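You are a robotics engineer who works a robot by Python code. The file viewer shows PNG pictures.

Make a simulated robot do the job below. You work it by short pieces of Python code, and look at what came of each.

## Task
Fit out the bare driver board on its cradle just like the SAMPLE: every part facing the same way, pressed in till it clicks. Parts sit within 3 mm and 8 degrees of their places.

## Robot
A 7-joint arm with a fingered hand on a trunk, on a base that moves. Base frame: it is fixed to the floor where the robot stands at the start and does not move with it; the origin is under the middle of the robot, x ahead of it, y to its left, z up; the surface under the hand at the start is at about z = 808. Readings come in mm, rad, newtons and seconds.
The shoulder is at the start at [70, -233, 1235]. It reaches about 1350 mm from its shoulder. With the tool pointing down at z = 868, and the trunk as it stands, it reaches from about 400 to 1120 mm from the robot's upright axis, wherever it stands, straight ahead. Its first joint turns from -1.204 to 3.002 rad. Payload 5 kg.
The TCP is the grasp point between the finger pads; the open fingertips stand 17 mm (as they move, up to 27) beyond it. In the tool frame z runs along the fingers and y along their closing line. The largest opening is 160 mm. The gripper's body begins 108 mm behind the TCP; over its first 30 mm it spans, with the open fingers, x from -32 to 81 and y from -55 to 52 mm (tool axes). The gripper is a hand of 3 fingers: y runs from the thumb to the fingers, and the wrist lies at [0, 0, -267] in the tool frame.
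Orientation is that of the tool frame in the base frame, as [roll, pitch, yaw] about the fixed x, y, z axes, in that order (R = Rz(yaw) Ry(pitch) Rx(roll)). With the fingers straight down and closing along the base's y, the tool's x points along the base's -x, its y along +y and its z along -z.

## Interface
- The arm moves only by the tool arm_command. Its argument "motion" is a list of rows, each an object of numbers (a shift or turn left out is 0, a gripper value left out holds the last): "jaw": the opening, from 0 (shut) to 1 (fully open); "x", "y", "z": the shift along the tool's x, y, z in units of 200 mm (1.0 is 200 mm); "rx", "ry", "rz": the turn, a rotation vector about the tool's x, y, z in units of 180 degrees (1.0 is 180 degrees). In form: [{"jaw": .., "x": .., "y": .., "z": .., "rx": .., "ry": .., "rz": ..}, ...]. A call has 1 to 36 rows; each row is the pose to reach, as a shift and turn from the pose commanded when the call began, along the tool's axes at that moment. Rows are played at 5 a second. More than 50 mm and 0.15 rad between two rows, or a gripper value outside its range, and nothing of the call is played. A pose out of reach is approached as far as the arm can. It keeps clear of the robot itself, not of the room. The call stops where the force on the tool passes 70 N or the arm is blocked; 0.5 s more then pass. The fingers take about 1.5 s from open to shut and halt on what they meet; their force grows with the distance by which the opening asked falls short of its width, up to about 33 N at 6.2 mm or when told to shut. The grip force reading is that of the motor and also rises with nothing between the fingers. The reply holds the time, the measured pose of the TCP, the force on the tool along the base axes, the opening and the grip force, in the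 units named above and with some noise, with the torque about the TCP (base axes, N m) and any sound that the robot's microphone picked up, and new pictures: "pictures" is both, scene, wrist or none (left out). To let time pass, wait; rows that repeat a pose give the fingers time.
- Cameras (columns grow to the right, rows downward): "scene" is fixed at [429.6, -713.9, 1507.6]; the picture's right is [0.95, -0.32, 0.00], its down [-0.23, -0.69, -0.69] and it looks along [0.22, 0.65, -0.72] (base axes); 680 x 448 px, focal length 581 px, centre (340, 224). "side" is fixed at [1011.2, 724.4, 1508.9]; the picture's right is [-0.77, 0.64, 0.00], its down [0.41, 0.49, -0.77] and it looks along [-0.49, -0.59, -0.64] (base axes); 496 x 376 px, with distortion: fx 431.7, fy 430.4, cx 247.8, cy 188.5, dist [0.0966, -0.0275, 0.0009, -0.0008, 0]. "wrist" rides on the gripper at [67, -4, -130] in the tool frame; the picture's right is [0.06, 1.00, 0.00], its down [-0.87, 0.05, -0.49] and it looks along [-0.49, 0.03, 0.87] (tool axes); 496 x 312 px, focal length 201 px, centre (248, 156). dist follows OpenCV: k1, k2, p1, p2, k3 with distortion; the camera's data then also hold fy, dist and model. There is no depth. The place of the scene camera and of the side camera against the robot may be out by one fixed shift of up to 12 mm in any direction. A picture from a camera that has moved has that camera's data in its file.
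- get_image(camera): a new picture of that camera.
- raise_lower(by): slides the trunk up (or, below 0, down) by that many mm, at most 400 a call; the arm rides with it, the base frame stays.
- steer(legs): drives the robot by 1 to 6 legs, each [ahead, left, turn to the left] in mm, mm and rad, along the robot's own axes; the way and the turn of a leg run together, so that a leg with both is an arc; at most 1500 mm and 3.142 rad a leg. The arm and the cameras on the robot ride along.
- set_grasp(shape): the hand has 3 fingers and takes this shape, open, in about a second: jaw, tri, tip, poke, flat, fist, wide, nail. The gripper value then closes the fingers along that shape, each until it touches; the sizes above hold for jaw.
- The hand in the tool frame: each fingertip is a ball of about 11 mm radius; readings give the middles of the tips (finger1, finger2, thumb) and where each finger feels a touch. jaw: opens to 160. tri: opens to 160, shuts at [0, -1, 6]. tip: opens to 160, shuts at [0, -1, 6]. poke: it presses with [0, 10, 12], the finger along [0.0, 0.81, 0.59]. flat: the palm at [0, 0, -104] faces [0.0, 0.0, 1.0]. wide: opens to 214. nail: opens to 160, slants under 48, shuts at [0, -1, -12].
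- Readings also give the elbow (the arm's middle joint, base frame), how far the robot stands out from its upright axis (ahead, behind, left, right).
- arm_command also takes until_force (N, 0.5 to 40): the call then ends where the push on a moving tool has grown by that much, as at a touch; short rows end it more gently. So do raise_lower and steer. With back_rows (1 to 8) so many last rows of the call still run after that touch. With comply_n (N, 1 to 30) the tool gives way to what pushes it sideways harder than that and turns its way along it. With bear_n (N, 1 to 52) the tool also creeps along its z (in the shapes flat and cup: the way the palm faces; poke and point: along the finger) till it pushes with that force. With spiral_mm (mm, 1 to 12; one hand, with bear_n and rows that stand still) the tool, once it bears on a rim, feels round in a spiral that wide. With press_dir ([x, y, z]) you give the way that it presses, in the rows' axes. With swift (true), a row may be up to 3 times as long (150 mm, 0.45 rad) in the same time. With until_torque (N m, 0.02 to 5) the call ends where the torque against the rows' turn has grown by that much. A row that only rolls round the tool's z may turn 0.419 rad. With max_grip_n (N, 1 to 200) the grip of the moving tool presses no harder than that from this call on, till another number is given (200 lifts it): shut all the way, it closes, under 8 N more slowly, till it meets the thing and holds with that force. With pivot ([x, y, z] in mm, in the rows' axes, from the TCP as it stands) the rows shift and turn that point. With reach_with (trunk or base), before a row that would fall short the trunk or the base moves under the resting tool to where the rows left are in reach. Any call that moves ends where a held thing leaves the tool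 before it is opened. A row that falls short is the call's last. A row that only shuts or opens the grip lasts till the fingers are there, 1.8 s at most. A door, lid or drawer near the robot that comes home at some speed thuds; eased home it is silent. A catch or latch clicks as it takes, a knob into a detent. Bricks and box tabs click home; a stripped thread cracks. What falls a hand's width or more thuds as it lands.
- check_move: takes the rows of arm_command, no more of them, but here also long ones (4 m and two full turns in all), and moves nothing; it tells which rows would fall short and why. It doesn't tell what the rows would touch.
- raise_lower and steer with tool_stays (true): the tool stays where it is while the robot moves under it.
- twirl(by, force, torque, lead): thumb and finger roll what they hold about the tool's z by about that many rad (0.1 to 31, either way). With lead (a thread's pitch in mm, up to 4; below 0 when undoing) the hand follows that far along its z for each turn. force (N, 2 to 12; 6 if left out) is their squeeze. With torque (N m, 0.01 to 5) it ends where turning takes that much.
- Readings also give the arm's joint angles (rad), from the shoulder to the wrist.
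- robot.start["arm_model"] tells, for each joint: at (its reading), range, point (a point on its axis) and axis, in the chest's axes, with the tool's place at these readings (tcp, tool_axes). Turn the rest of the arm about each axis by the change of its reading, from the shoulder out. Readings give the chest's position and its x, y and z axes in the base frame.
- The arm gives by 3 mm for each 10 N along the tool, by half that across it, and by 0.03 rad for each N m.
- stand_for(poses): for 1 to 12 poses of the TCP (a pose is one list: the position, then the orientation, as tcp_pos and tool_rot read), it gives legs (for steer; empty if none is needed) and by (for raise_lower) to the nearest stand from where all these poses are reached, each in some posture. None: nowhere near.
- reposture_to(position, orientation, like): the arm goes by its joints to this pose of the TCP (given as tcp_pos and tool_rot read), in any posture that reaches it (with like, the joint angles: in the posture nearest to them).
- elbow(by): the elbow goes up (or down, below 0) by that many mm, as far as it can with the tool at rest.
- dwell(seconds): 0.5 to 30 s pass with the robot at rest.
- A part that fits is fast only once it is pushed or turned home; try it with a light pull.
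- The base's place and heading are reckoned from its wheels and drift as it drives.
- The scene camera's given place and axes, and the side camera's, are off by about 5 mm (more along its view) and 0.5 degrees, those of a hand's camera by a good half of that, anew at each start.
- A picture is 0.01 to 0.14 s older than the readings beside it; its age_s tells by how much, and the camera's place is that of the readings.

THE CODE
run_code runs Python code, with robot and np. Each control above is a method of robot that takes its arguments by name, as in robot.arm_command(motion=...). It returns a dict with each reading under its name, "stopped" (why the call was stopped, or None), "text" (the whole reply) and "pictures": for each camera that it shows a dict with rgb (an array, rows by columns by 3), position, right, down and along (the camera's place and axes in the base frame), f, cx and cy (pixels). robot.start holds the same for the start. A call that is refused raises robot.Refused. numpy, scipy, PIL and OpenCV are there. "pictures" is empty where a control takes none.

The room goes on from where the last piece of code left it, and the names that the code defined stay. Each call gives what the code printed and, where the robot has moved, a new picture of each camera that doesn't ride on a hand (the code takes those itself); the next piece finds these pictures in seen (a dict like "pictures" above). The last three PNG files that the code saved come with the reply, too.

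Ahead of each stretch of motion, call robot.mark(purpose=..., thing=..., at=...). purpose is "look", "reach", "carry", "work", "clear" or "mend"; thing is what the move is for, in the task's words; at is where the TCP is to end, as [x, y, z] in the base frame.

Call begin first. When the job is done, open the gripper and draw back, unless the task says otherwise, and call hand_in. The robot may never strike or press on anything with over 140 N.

Request:
begin()

```text
The code runs in /workdir/runs/start0.
time_s: 0.0
tcp_pos: [678.5, -128.4, 1121.4]
tool_rot: [3.14, -0.003, 3.141]
ft_force: [-0.2, 0.6, 1.2]
wrist_torque: [-0.01, 0.0, -0.02]
grip_width: 160.0
finger_force: 0.0
shape: jaw
fingertips: [[14.9, 89.7, 6.7], [-15.0, 89.8, 6.8], [0.1, -92.7, 4.7]]
joint angles: [2.159, 0.583, -1.826, 1.963, -1.461, 0.476, 1.344]
elbow: [484.2, -513.1, 1500.8]
trunk travel left (down, up): [-625.0, 315.0]
robot x, y, heading: [0.3, 0.4, -0.002]
stands out: [736.0, 280.0, 280.0, 604.0]
chest position: [4.8, -4.2, 1233.8]
chest axes: [[1.0, 0.0, -0.0043], [0.0, 1.0, 0.0034], [0.0043, -0.0034, 1.0]]
at 0 s; pictures: scene, side
```

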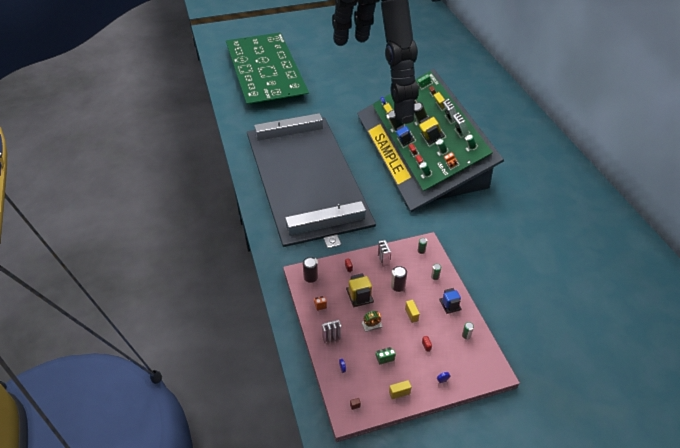

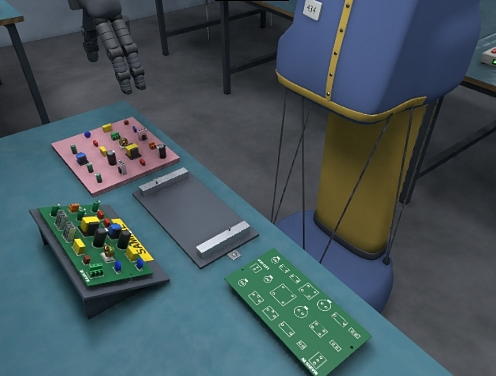

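```python
import numpy as np, cv2, os
from PIL import Image
print(os.getcwd())
print(robot.start.keys())
for k,v in robot.start.items():
    if k not in('pictures','text'): print(k,v)
pics={}
for c in ['scene','side','wrist']:
    r=robot.get_image(camera=c)
    p=r['pictures'][c]; pics[c]=p
    print(c,{k:v for k,v in p.items() if k!='rgb'})
def up(img,box,s,name):
    x0,y0,x1,y1=box
    im=cv2.resize(img[y0:y1,x0:x1],None,fx=s,fy=s,interpolation=cv2.INTER_CUBIC)
    Image.fromarray(im).save(name)
up(pics['scene']['rgb'],(0,0,680,448),2,'s.png')
up(pics['side']['rgb'],(0,0,496,376),3,'d.png')
up(pics['wrist']['rgb'],(0,0,496,312),3,'w.png')
```

```text
/workdir/runs/start0
dict_keys(['stopped', 'text', 'time_s', 'tcp_pos', 'tool_rot', 'ft_force', 'wrist_torque', 'grip_width', 'finger_force', 'shape', 'fingertips', 'joint angles', 'elbow', 'trunk travel left (down, up)', 'robot x, y, heading', 'stands out', 'chest position', 'chest axes', 'pictures', 'arm_model'])
stopped None
time_s 0.0
tcp_pos [678.5, -128.4, 1121.4]
tool_rot [3.14, -0.003, 3.141]
ft_force [-0.2, 0.6, 1.2]
wrist_torque [-0.01, 0.0, -0.02]
grip_width 160.0
finger_force 0.0
shape jaw
fingertips [[14.9, 89.7, 6.7], [-15.0, 89.8, 6.8], [0.1, -92.7, 4.7]]
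joint angles [2.159, 0.583, -1.826, 1.963, -1.461, 0.476, 1.344]
elbow [484.2, -513.1, 1500.8]
trunk travel left (down, up) [-625.0, 315.0]
robot x, y, heading [0.3, 0.4, -0.002]
stands out [736.0, 280.0, 280.0, 604.0]
chest position [4.8, -4.2, 1233.8]
chest axes [[1.0, 0.0, -0.0043], [0.0, 1.0, 0.0034], [0.0043, -0.0034, 1.0]]
arm_model {'at': [2.15967, 0.58242, -1.82579, 1.96419, -1.46119, 0.4756, 1.34478], 'range': [[-1.15192, 2.96706], [-0.40143, 2.56563], [-2.56563, 2.56563], [0.03491, 2.51327], [-1.46608, 1.46608], [-2.00713, 2.00713], [-3.00197, 3.00197]], 'point': [[64.7, -141.0, 1.3], [64.7, -229.0, 1.6], [181.3, -321.4, 80.6], [475.5, -506.5, 268.1], [623.6, -108.0, 242.9], [666.3, -118.2, 159.5], [666.7, -118.5, 104.5]], 'axis': [[0.0, -1.0, 0.0034], [0.559, -0.0028, -0.8292], [0.6925, -0.5484, 0.4687], [-0.4258, 0.2137, 0.8792], [0.8628, -0.1966, 0.4657], [0.2242, 0.9745, -0.004], [0.0077, -0.0059, -1.0]], 'slides': [False, False, False, False, False, False, False], 'tcp': [668.3, -119.7, -107.2], 'tool_axes': [[-1.0, 0.0, -0.0077], [0.0001, 1.0, -0.0059], [0.0077, -0.0059, -1.0]]}
scene {'position': array([ 429.6, -713.9, 1507.6]), 'right': array([ 0.9483, -0.3175,  0.    ]), 'down': array([-0.2296, -0.6858, -0.6906]), 'along': array([ 0.2193,  0.6548, -0.7233]), 'f': 580.8, 'cx': 340.0, 'cy': 224.0, 'age_s': 0.079}
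side {'position': array([1011.2,  724.4, 1508.9]), 'right': array([-0.7697,  0.6384,  0.    ]), 'down': array([ 0.4068,  0.4904, -0.7707]), 'along': array([-0.4921, -0.5932, -0.6372]), 'f': 431.7, 'cx': 247.8, 'cy': 188.5, 'fy': 430.4, 'dist': array([ 0.0966, -0.0275,  0.0009, -0.0008,  0.    ]), 'model': 'radial', 'age_s': 0.097}
wrist {'position': array([ 612.5, -132.4, 1249.8]), 'right': array([-6.240e-02,  9.981e-01,  1.000e-04]), 'down': array([0.8697, 0.0543, 0.4905]), 'along': array([ 0.4896,  0.0307, -0.8715]), 'f': 200.9, 'cx': 248.0, 'cy': 156.0, 'age_s': 0.039}
at 0 s; pictures: s.png, d.png, w.png
```

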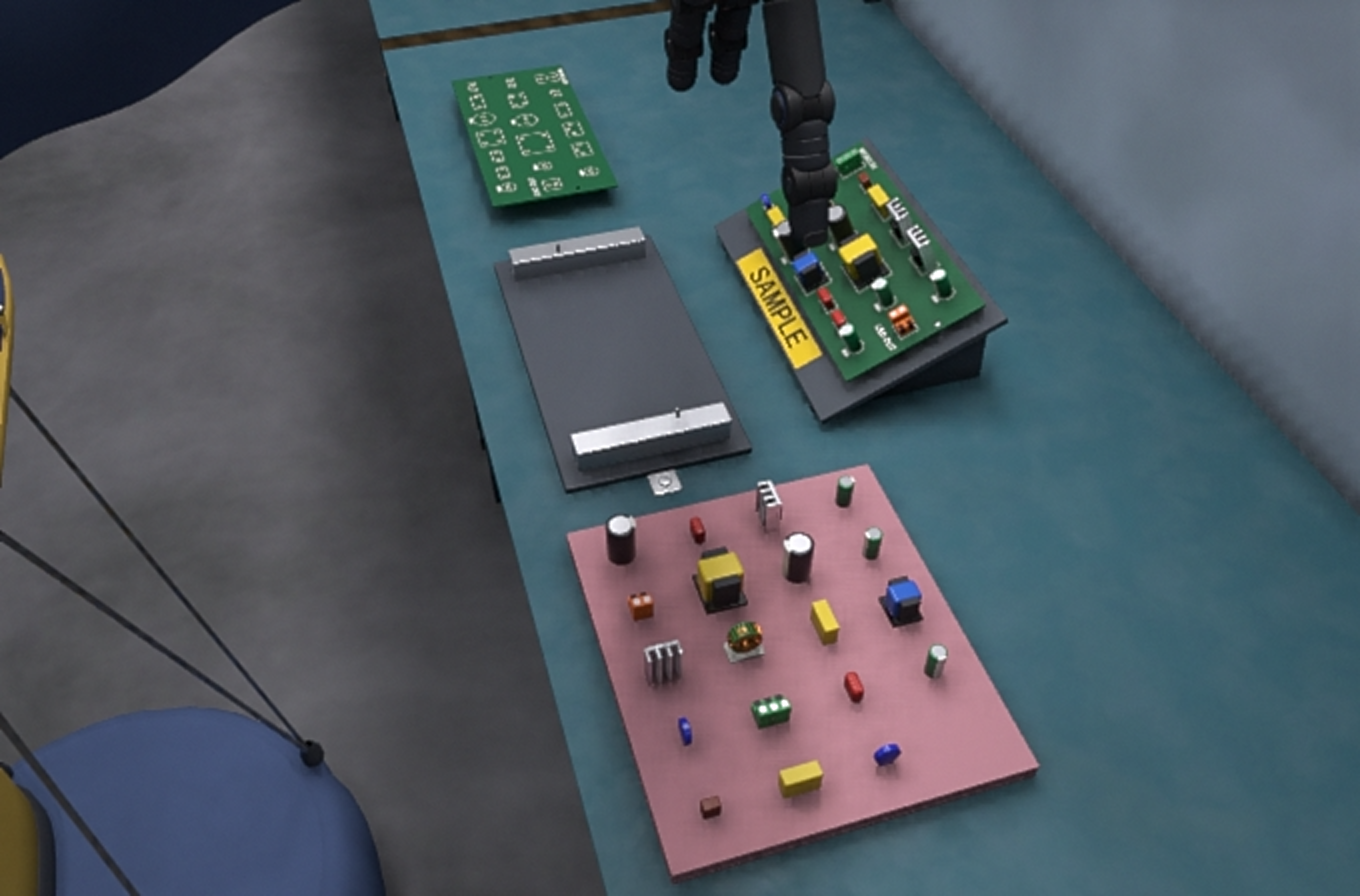

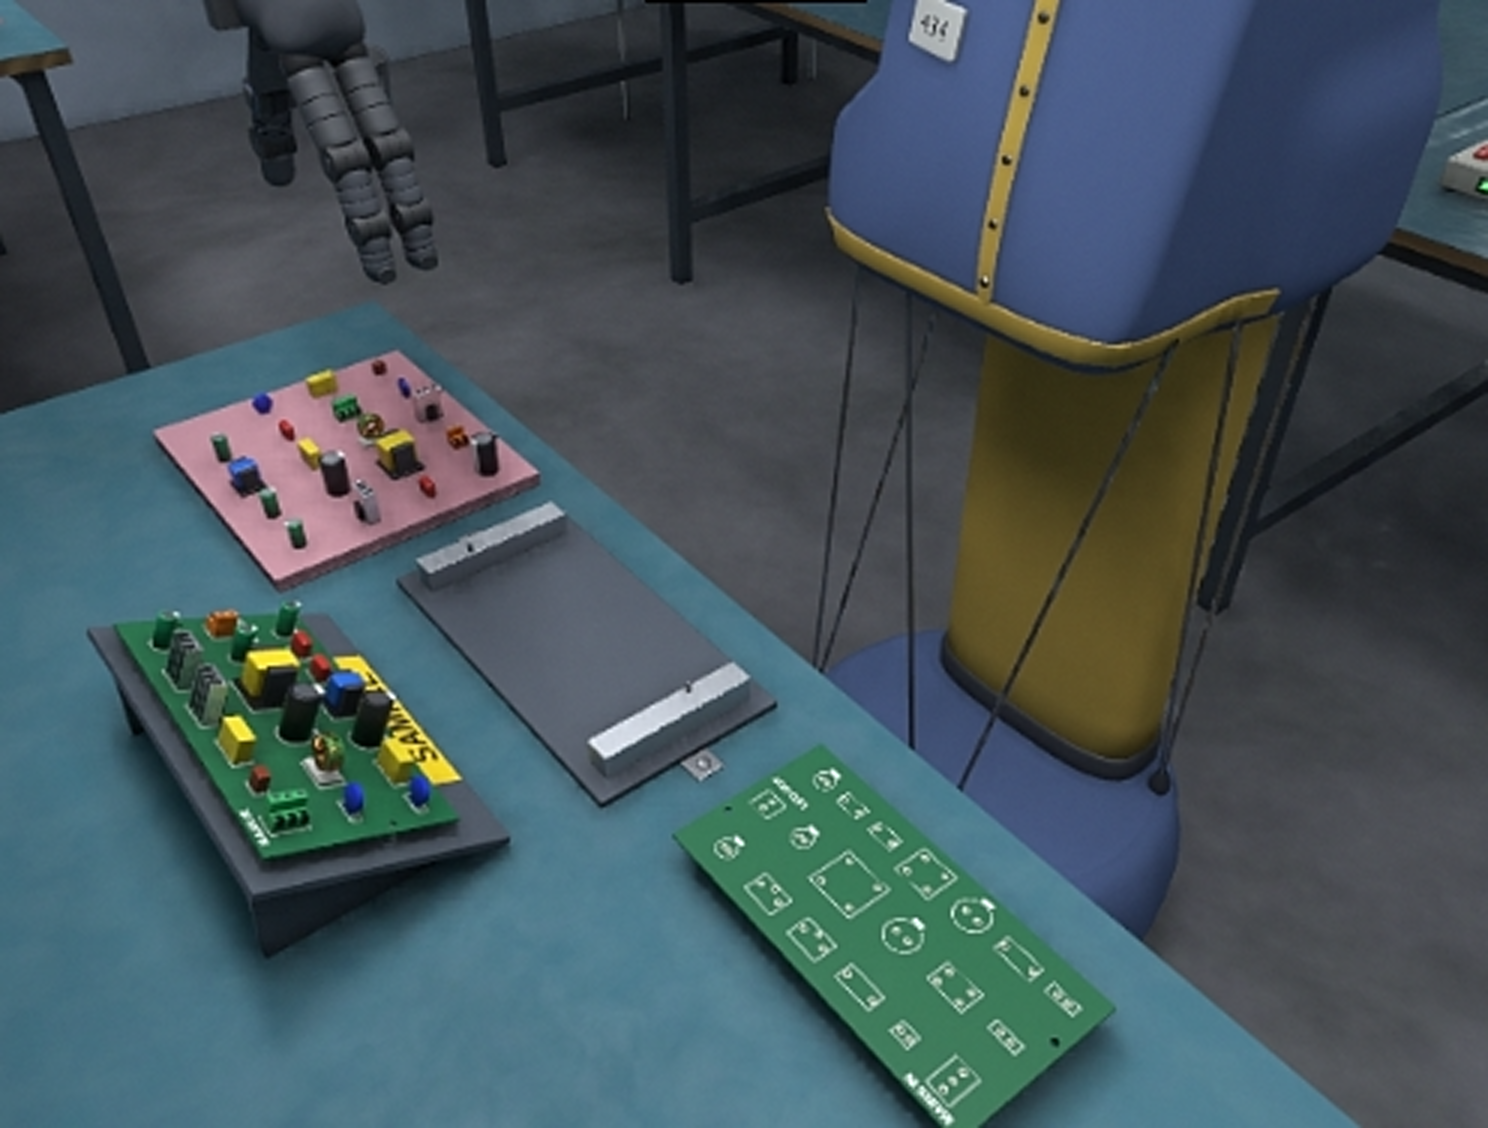

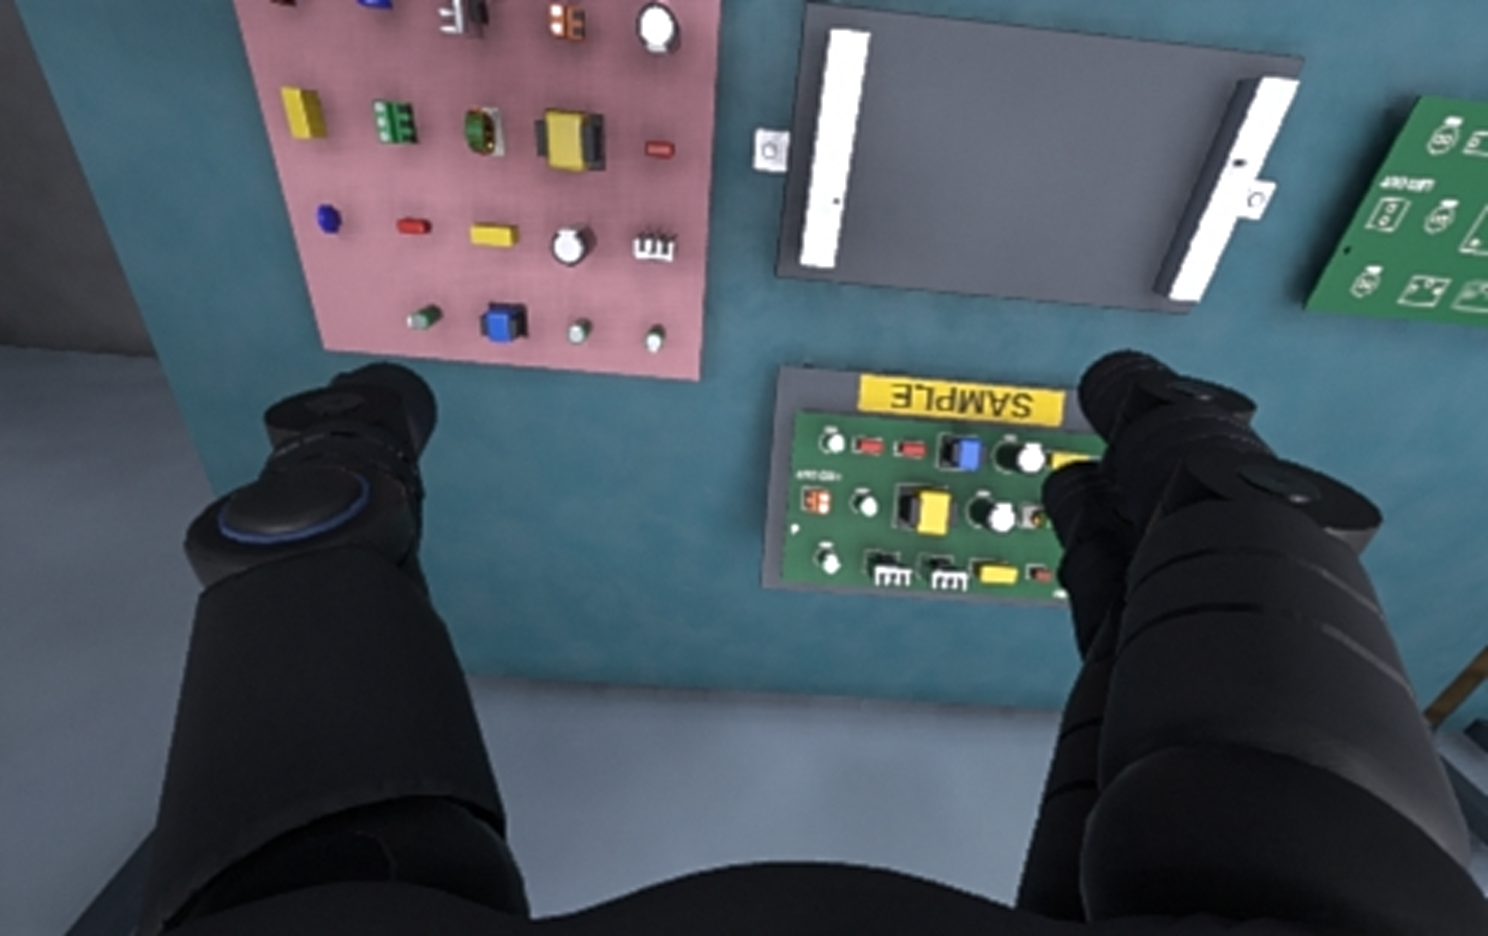

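```python
import time
from scipy.spatial.transform import Rotation as Rot
def grab(c,n=8):
    acc=None;P=[]
    for i in range(n):
        r=robot.get_image(camera=c); p=r['pictures'][c]
        a=p['rgb'].astype(np.float32)
        acc=a if acc is None else acc+a
        P.append(p)
    q=dict(p); q['rgbf']=acc/n; q['rgb']=np.clip(acc/n+.5,0,255).astype(np.uint8)
    for k in('position','right','down','along'): q[k]=np.mean([x[k] for x in P],0)
    q['r']={k:v for k,v in r.items() if k!='pictures'}
    return q
t=time.time()
S0=grab('scene',12);D0=grab('side',12);W0=grab('wrist',12)
print(time.time()-t, W0['r'])
def up(img,box,s,name=None,grid=0,gam=1):
    x0,y0,x1,y1=box
    a=img[y0:y1,x0:x1].astype(np.float32)
    a=255*(np.clip(a,0,255)/255)**gam
    im=np.clip(cv2.resize(a,None,fx=s,fy=s,interpolation=cv2.INTER_CUBIC),0,255).astype(np.uint8)
    im=np.ascontiguousarray(im)
    if grid:
        for x in range((x0//grid+1)*grid,x1,grid):
            X=int((x-x0+.5)*s); cv2.line(im,(X,0),(X,8),(255,255,0),1); cv2.putText(im,str(x),(X-10,20),0,.4,(255,255,0),1)
        for y in range((y0//grid+1)*grid,y1,grid):
            Y=int((y-y0+.5)*s); cv2.line(im,(0,Y),(8,Y),(255,255,0),1); cv2.putText(im,str(y),(10,Y+4),0,.4,(255,255,0),1)
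    if name: Image.fromarray(im).save(name)
    return im
up(S0['rgbf'],(350,60,510,215),8,'s.png',10,.8)
up(D0['rgbf'],(20,190,180,325),8,'d.png',10,.8)
up(D0['rgbf'],(215,240,380,376),8,'w.png',10,.8)
```

```text
10.298346519470215 {'stopped': None, 'text': 'taken', 'taken': ''}
at 0 s; pictures: s.png, d.png, w.png
```

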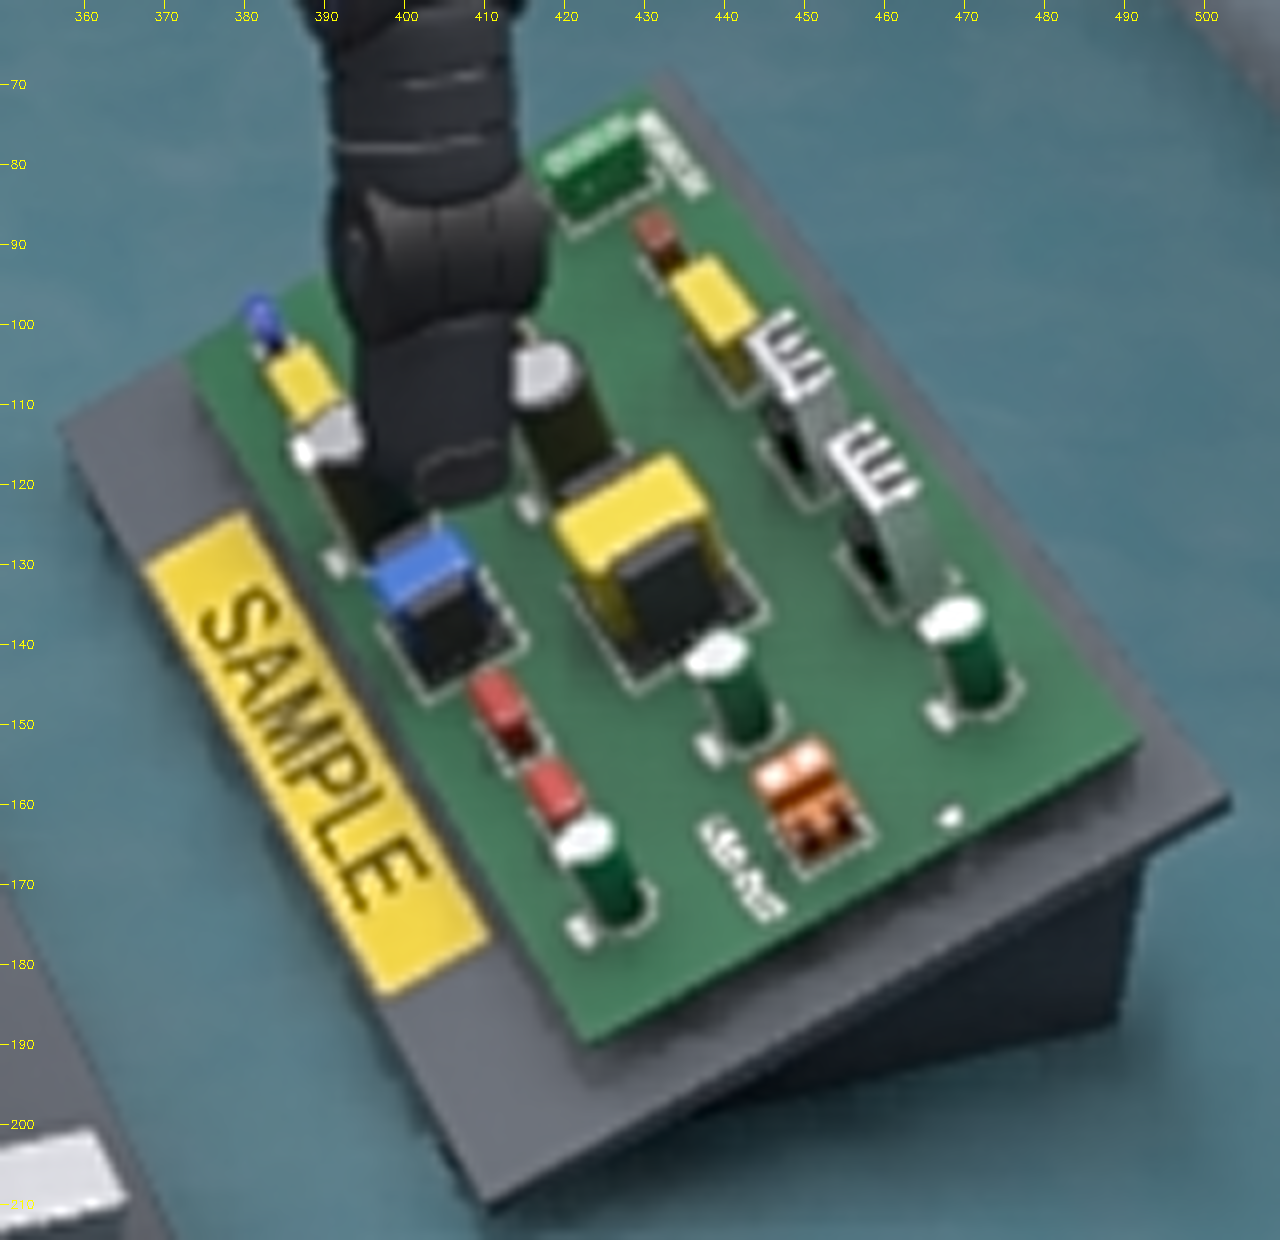

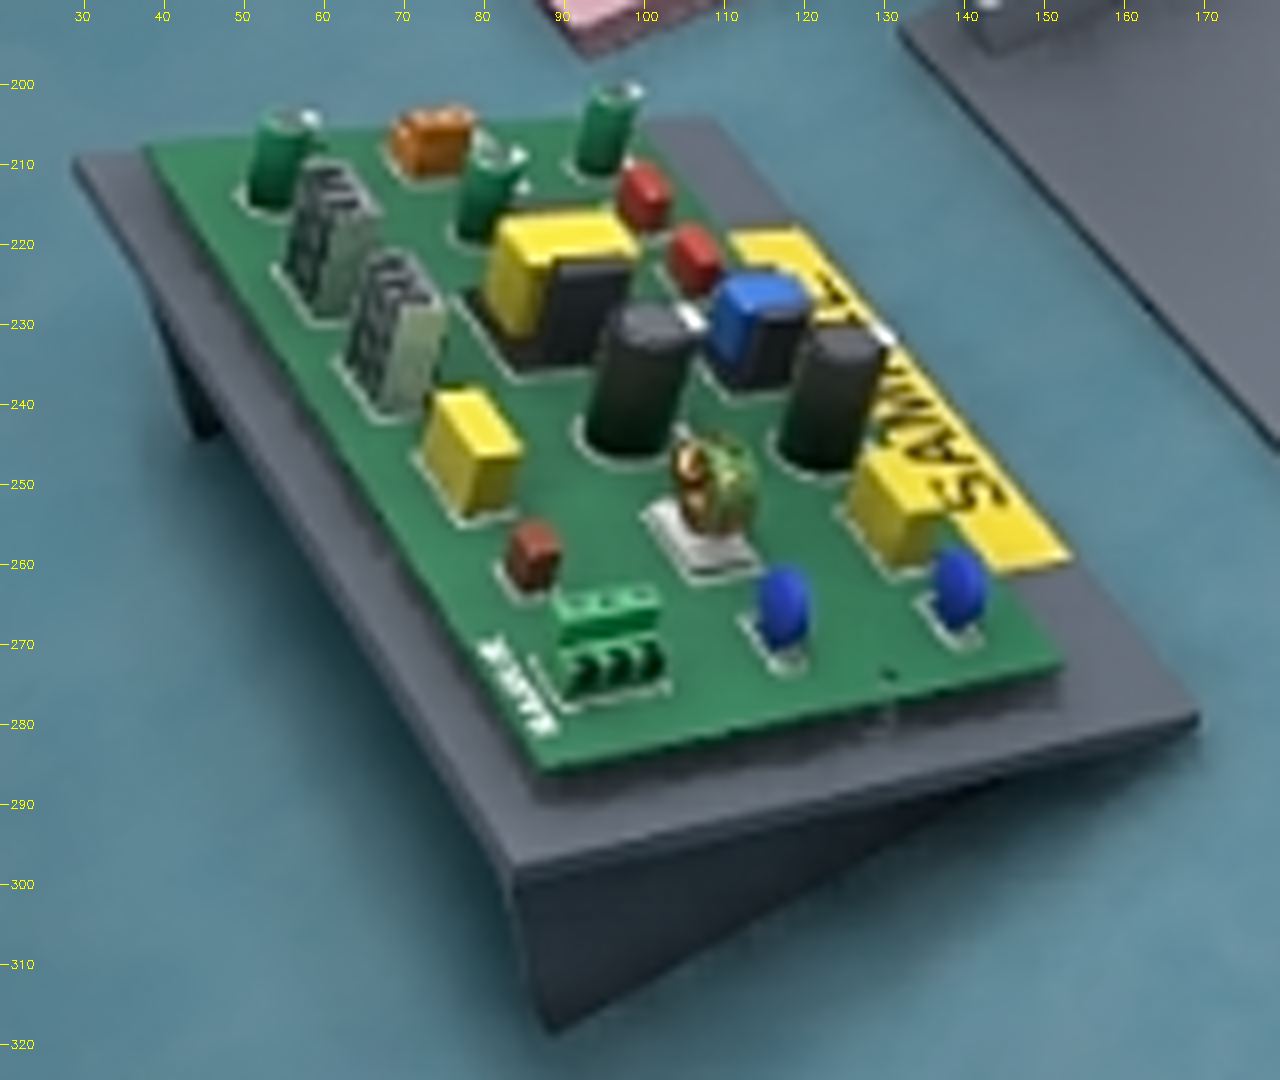

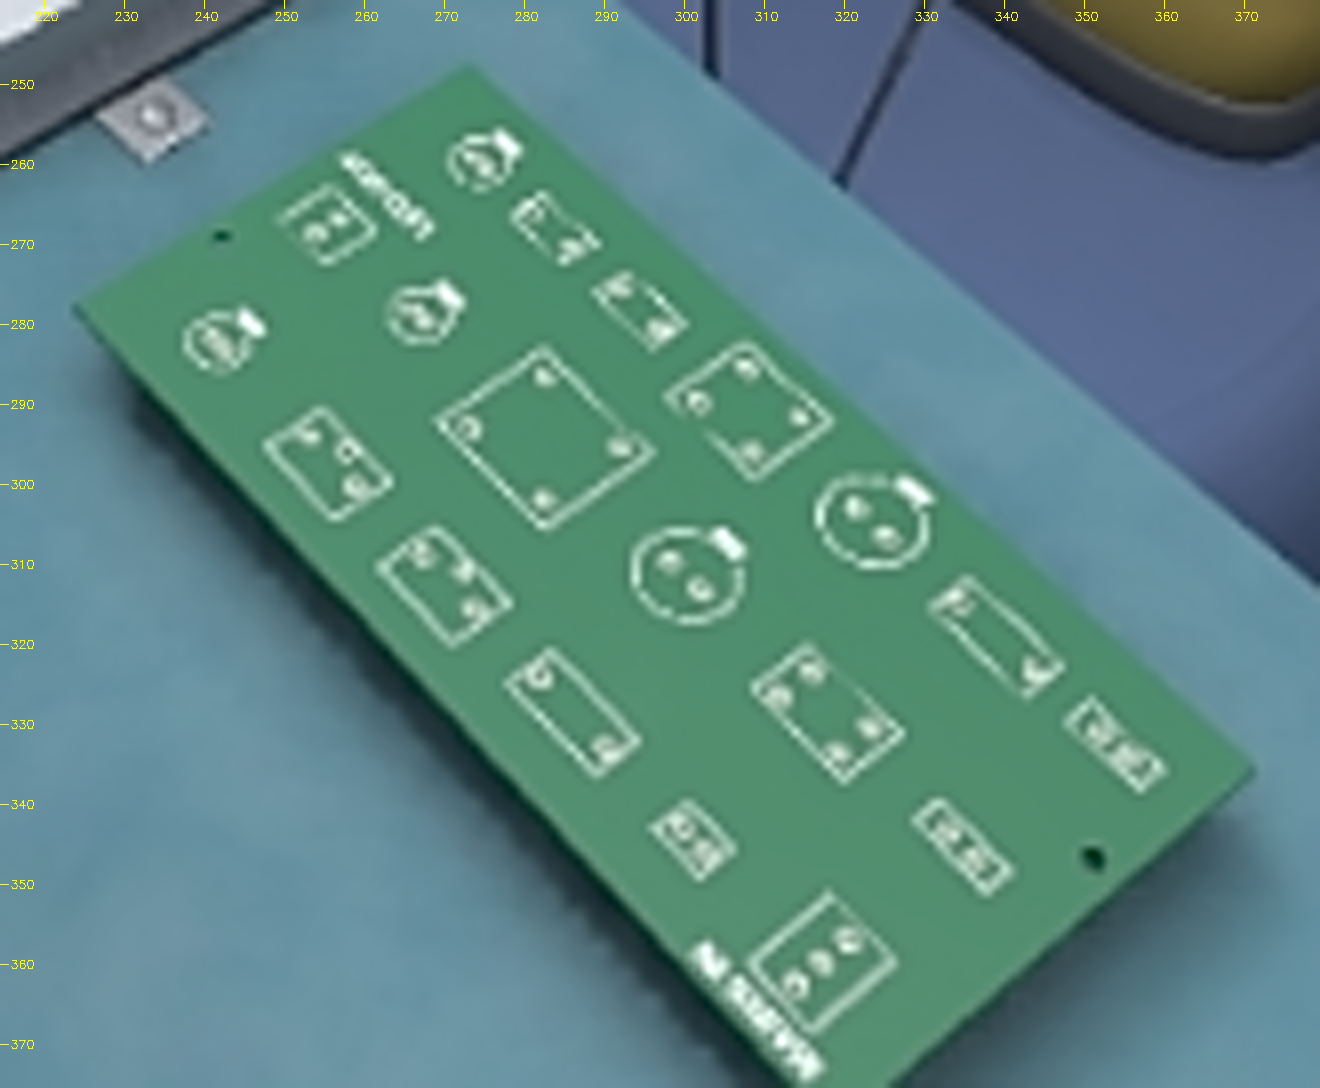

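```python
up(S0['rgbf'],(280,225,525,440),6,'s.png',10,.8)
up(D0['rgbf'],(45,110,190,200),10,'d.png',10,.8)
up(W0['rgbf'],(70,0,250,135),8,'w.png',10,.8)
```

```text
at 0 s; pictures: s.png, d.png, w.png
```

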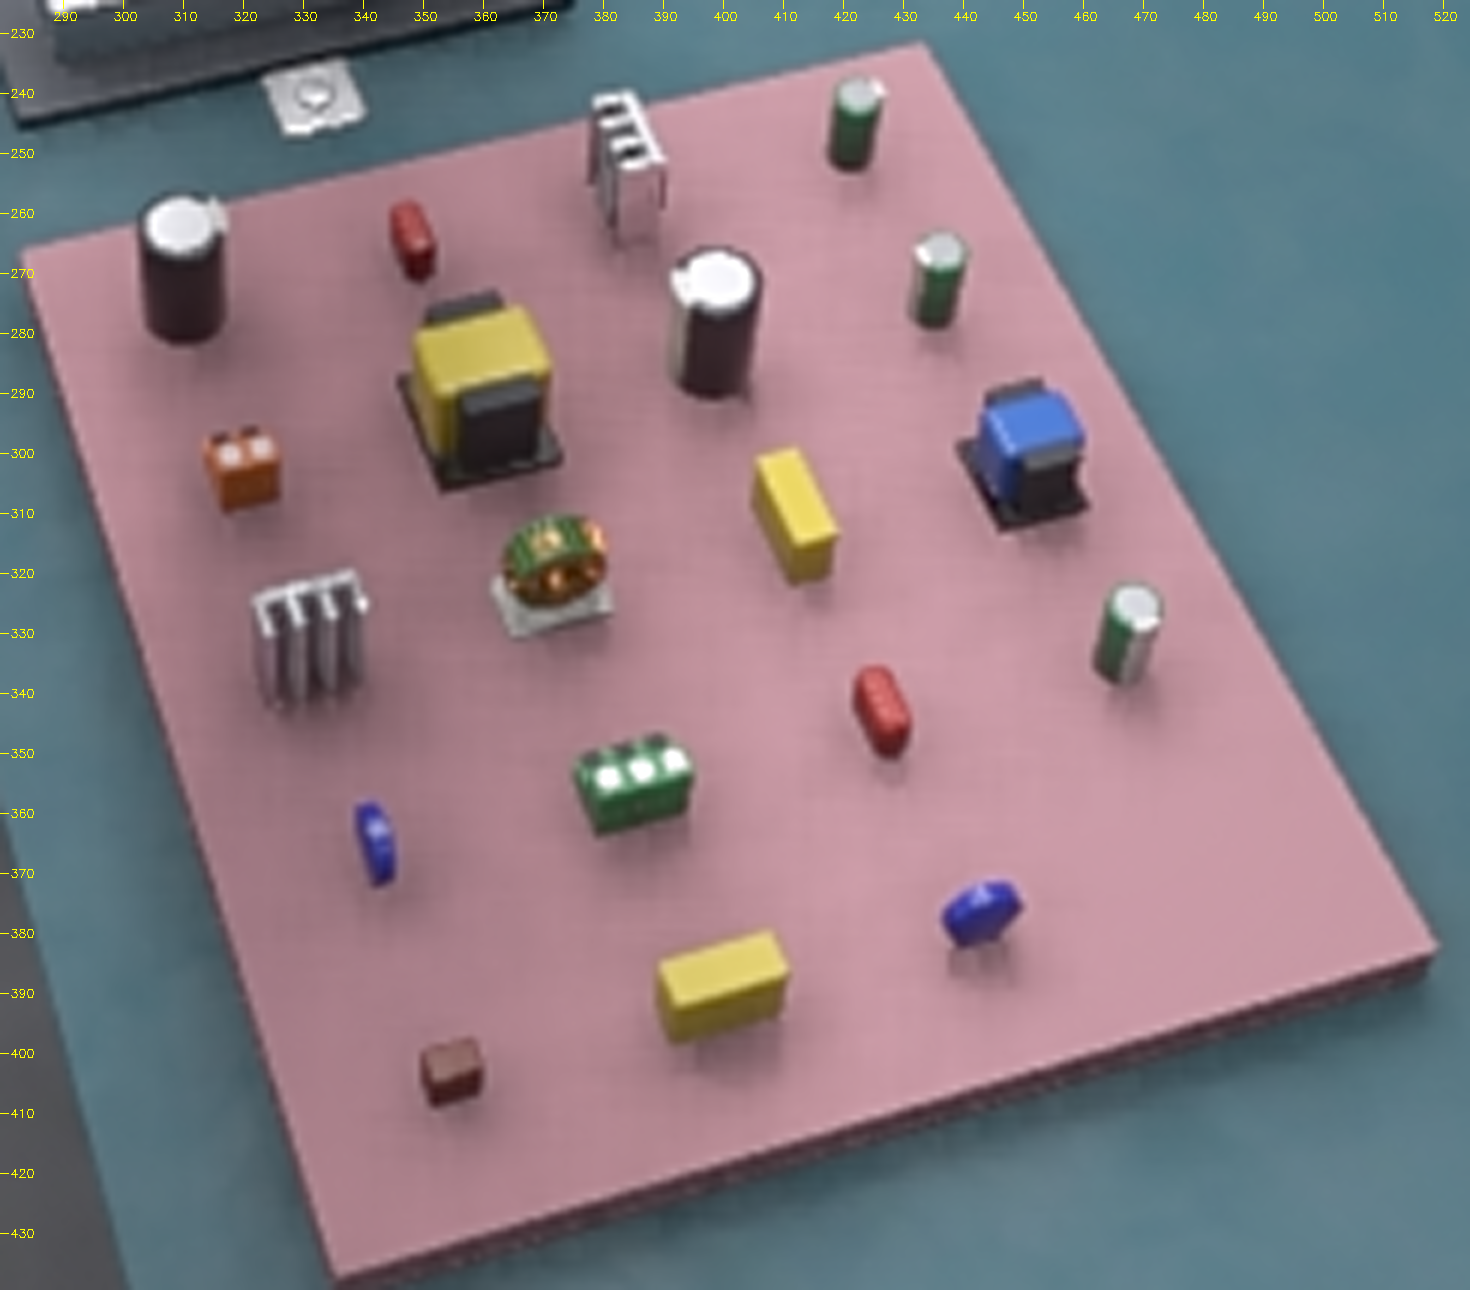

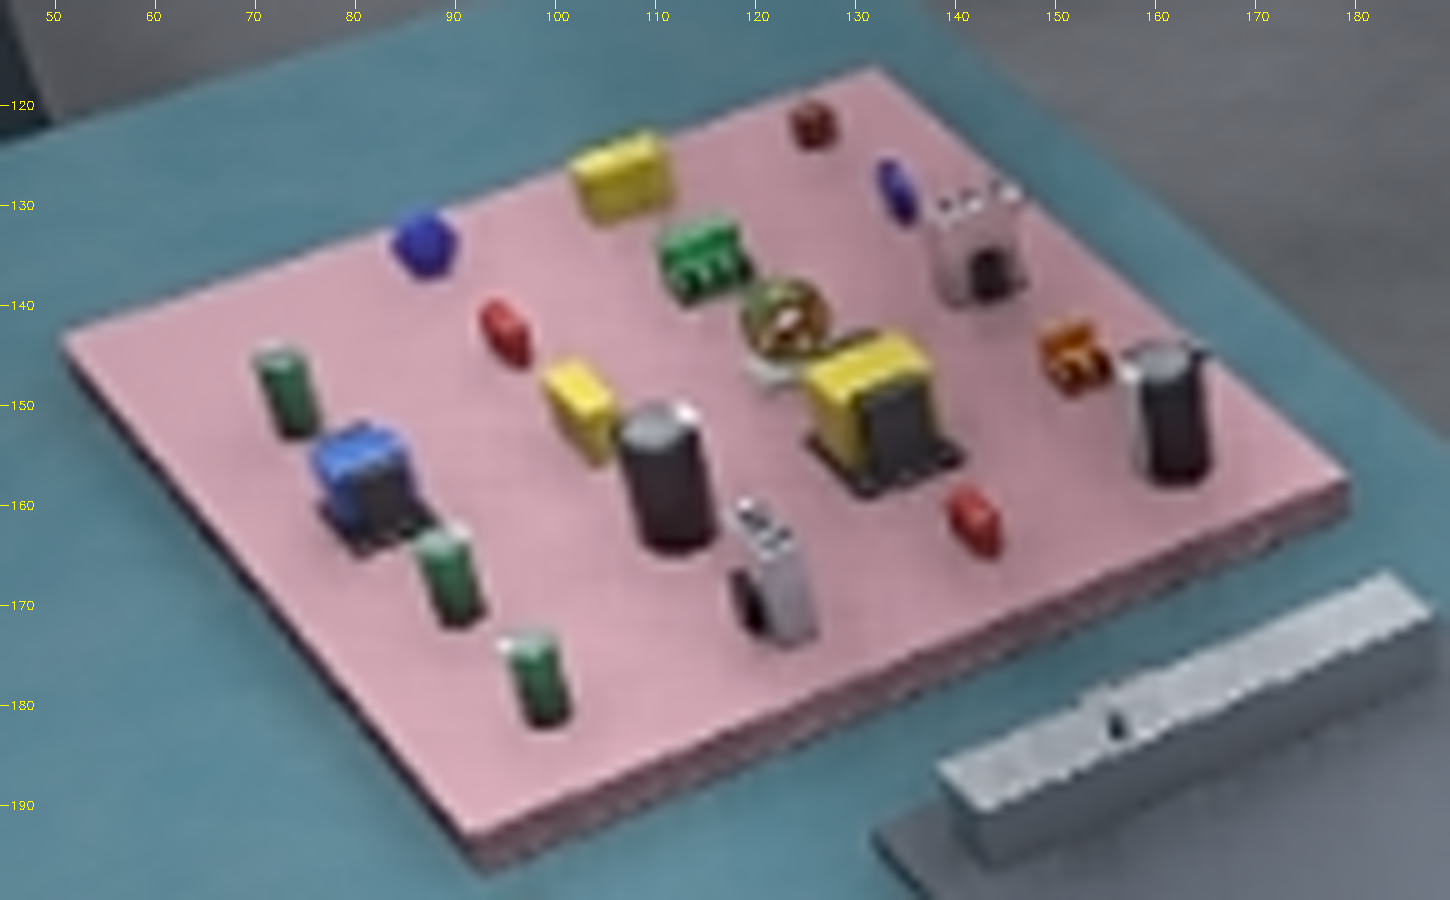

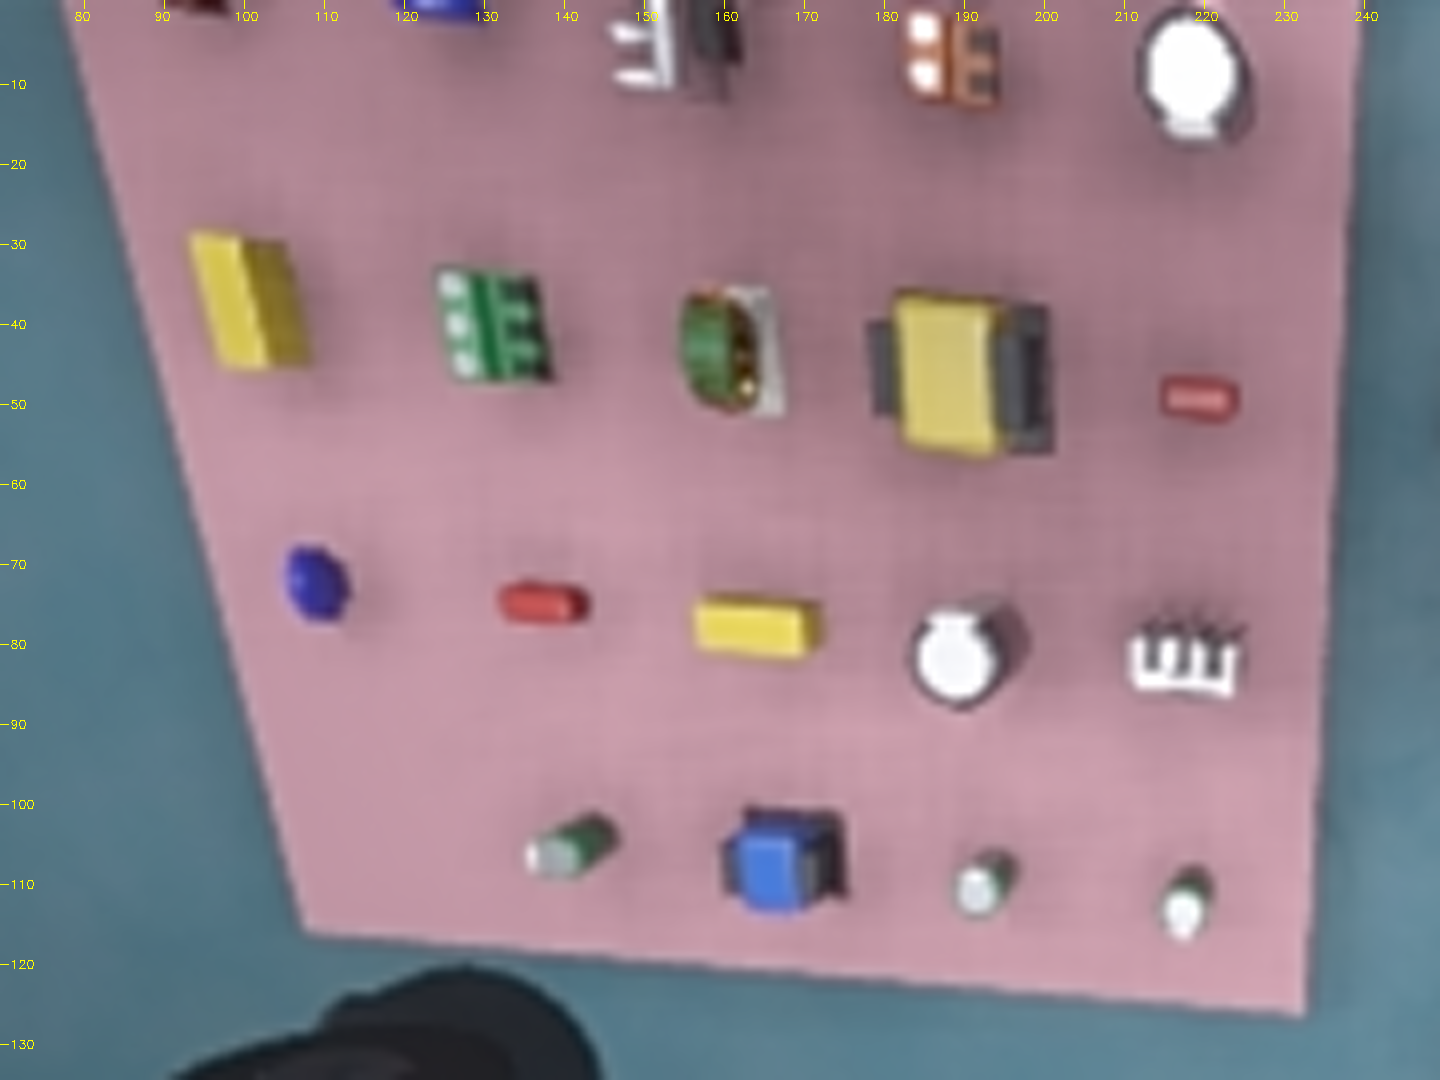

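```python
up(S0['rgbf'],(215,25,385,255),6,'s.png',10,.8)
up(D0['rgbf'],(125,160,270,275),10,'d.png',10,.8)
up(W0['rgbf'],(240,0,496,210),6,'w.png',10,.8)
```

```text
at 0 s; pictures: s.png, d.png, w.png
```

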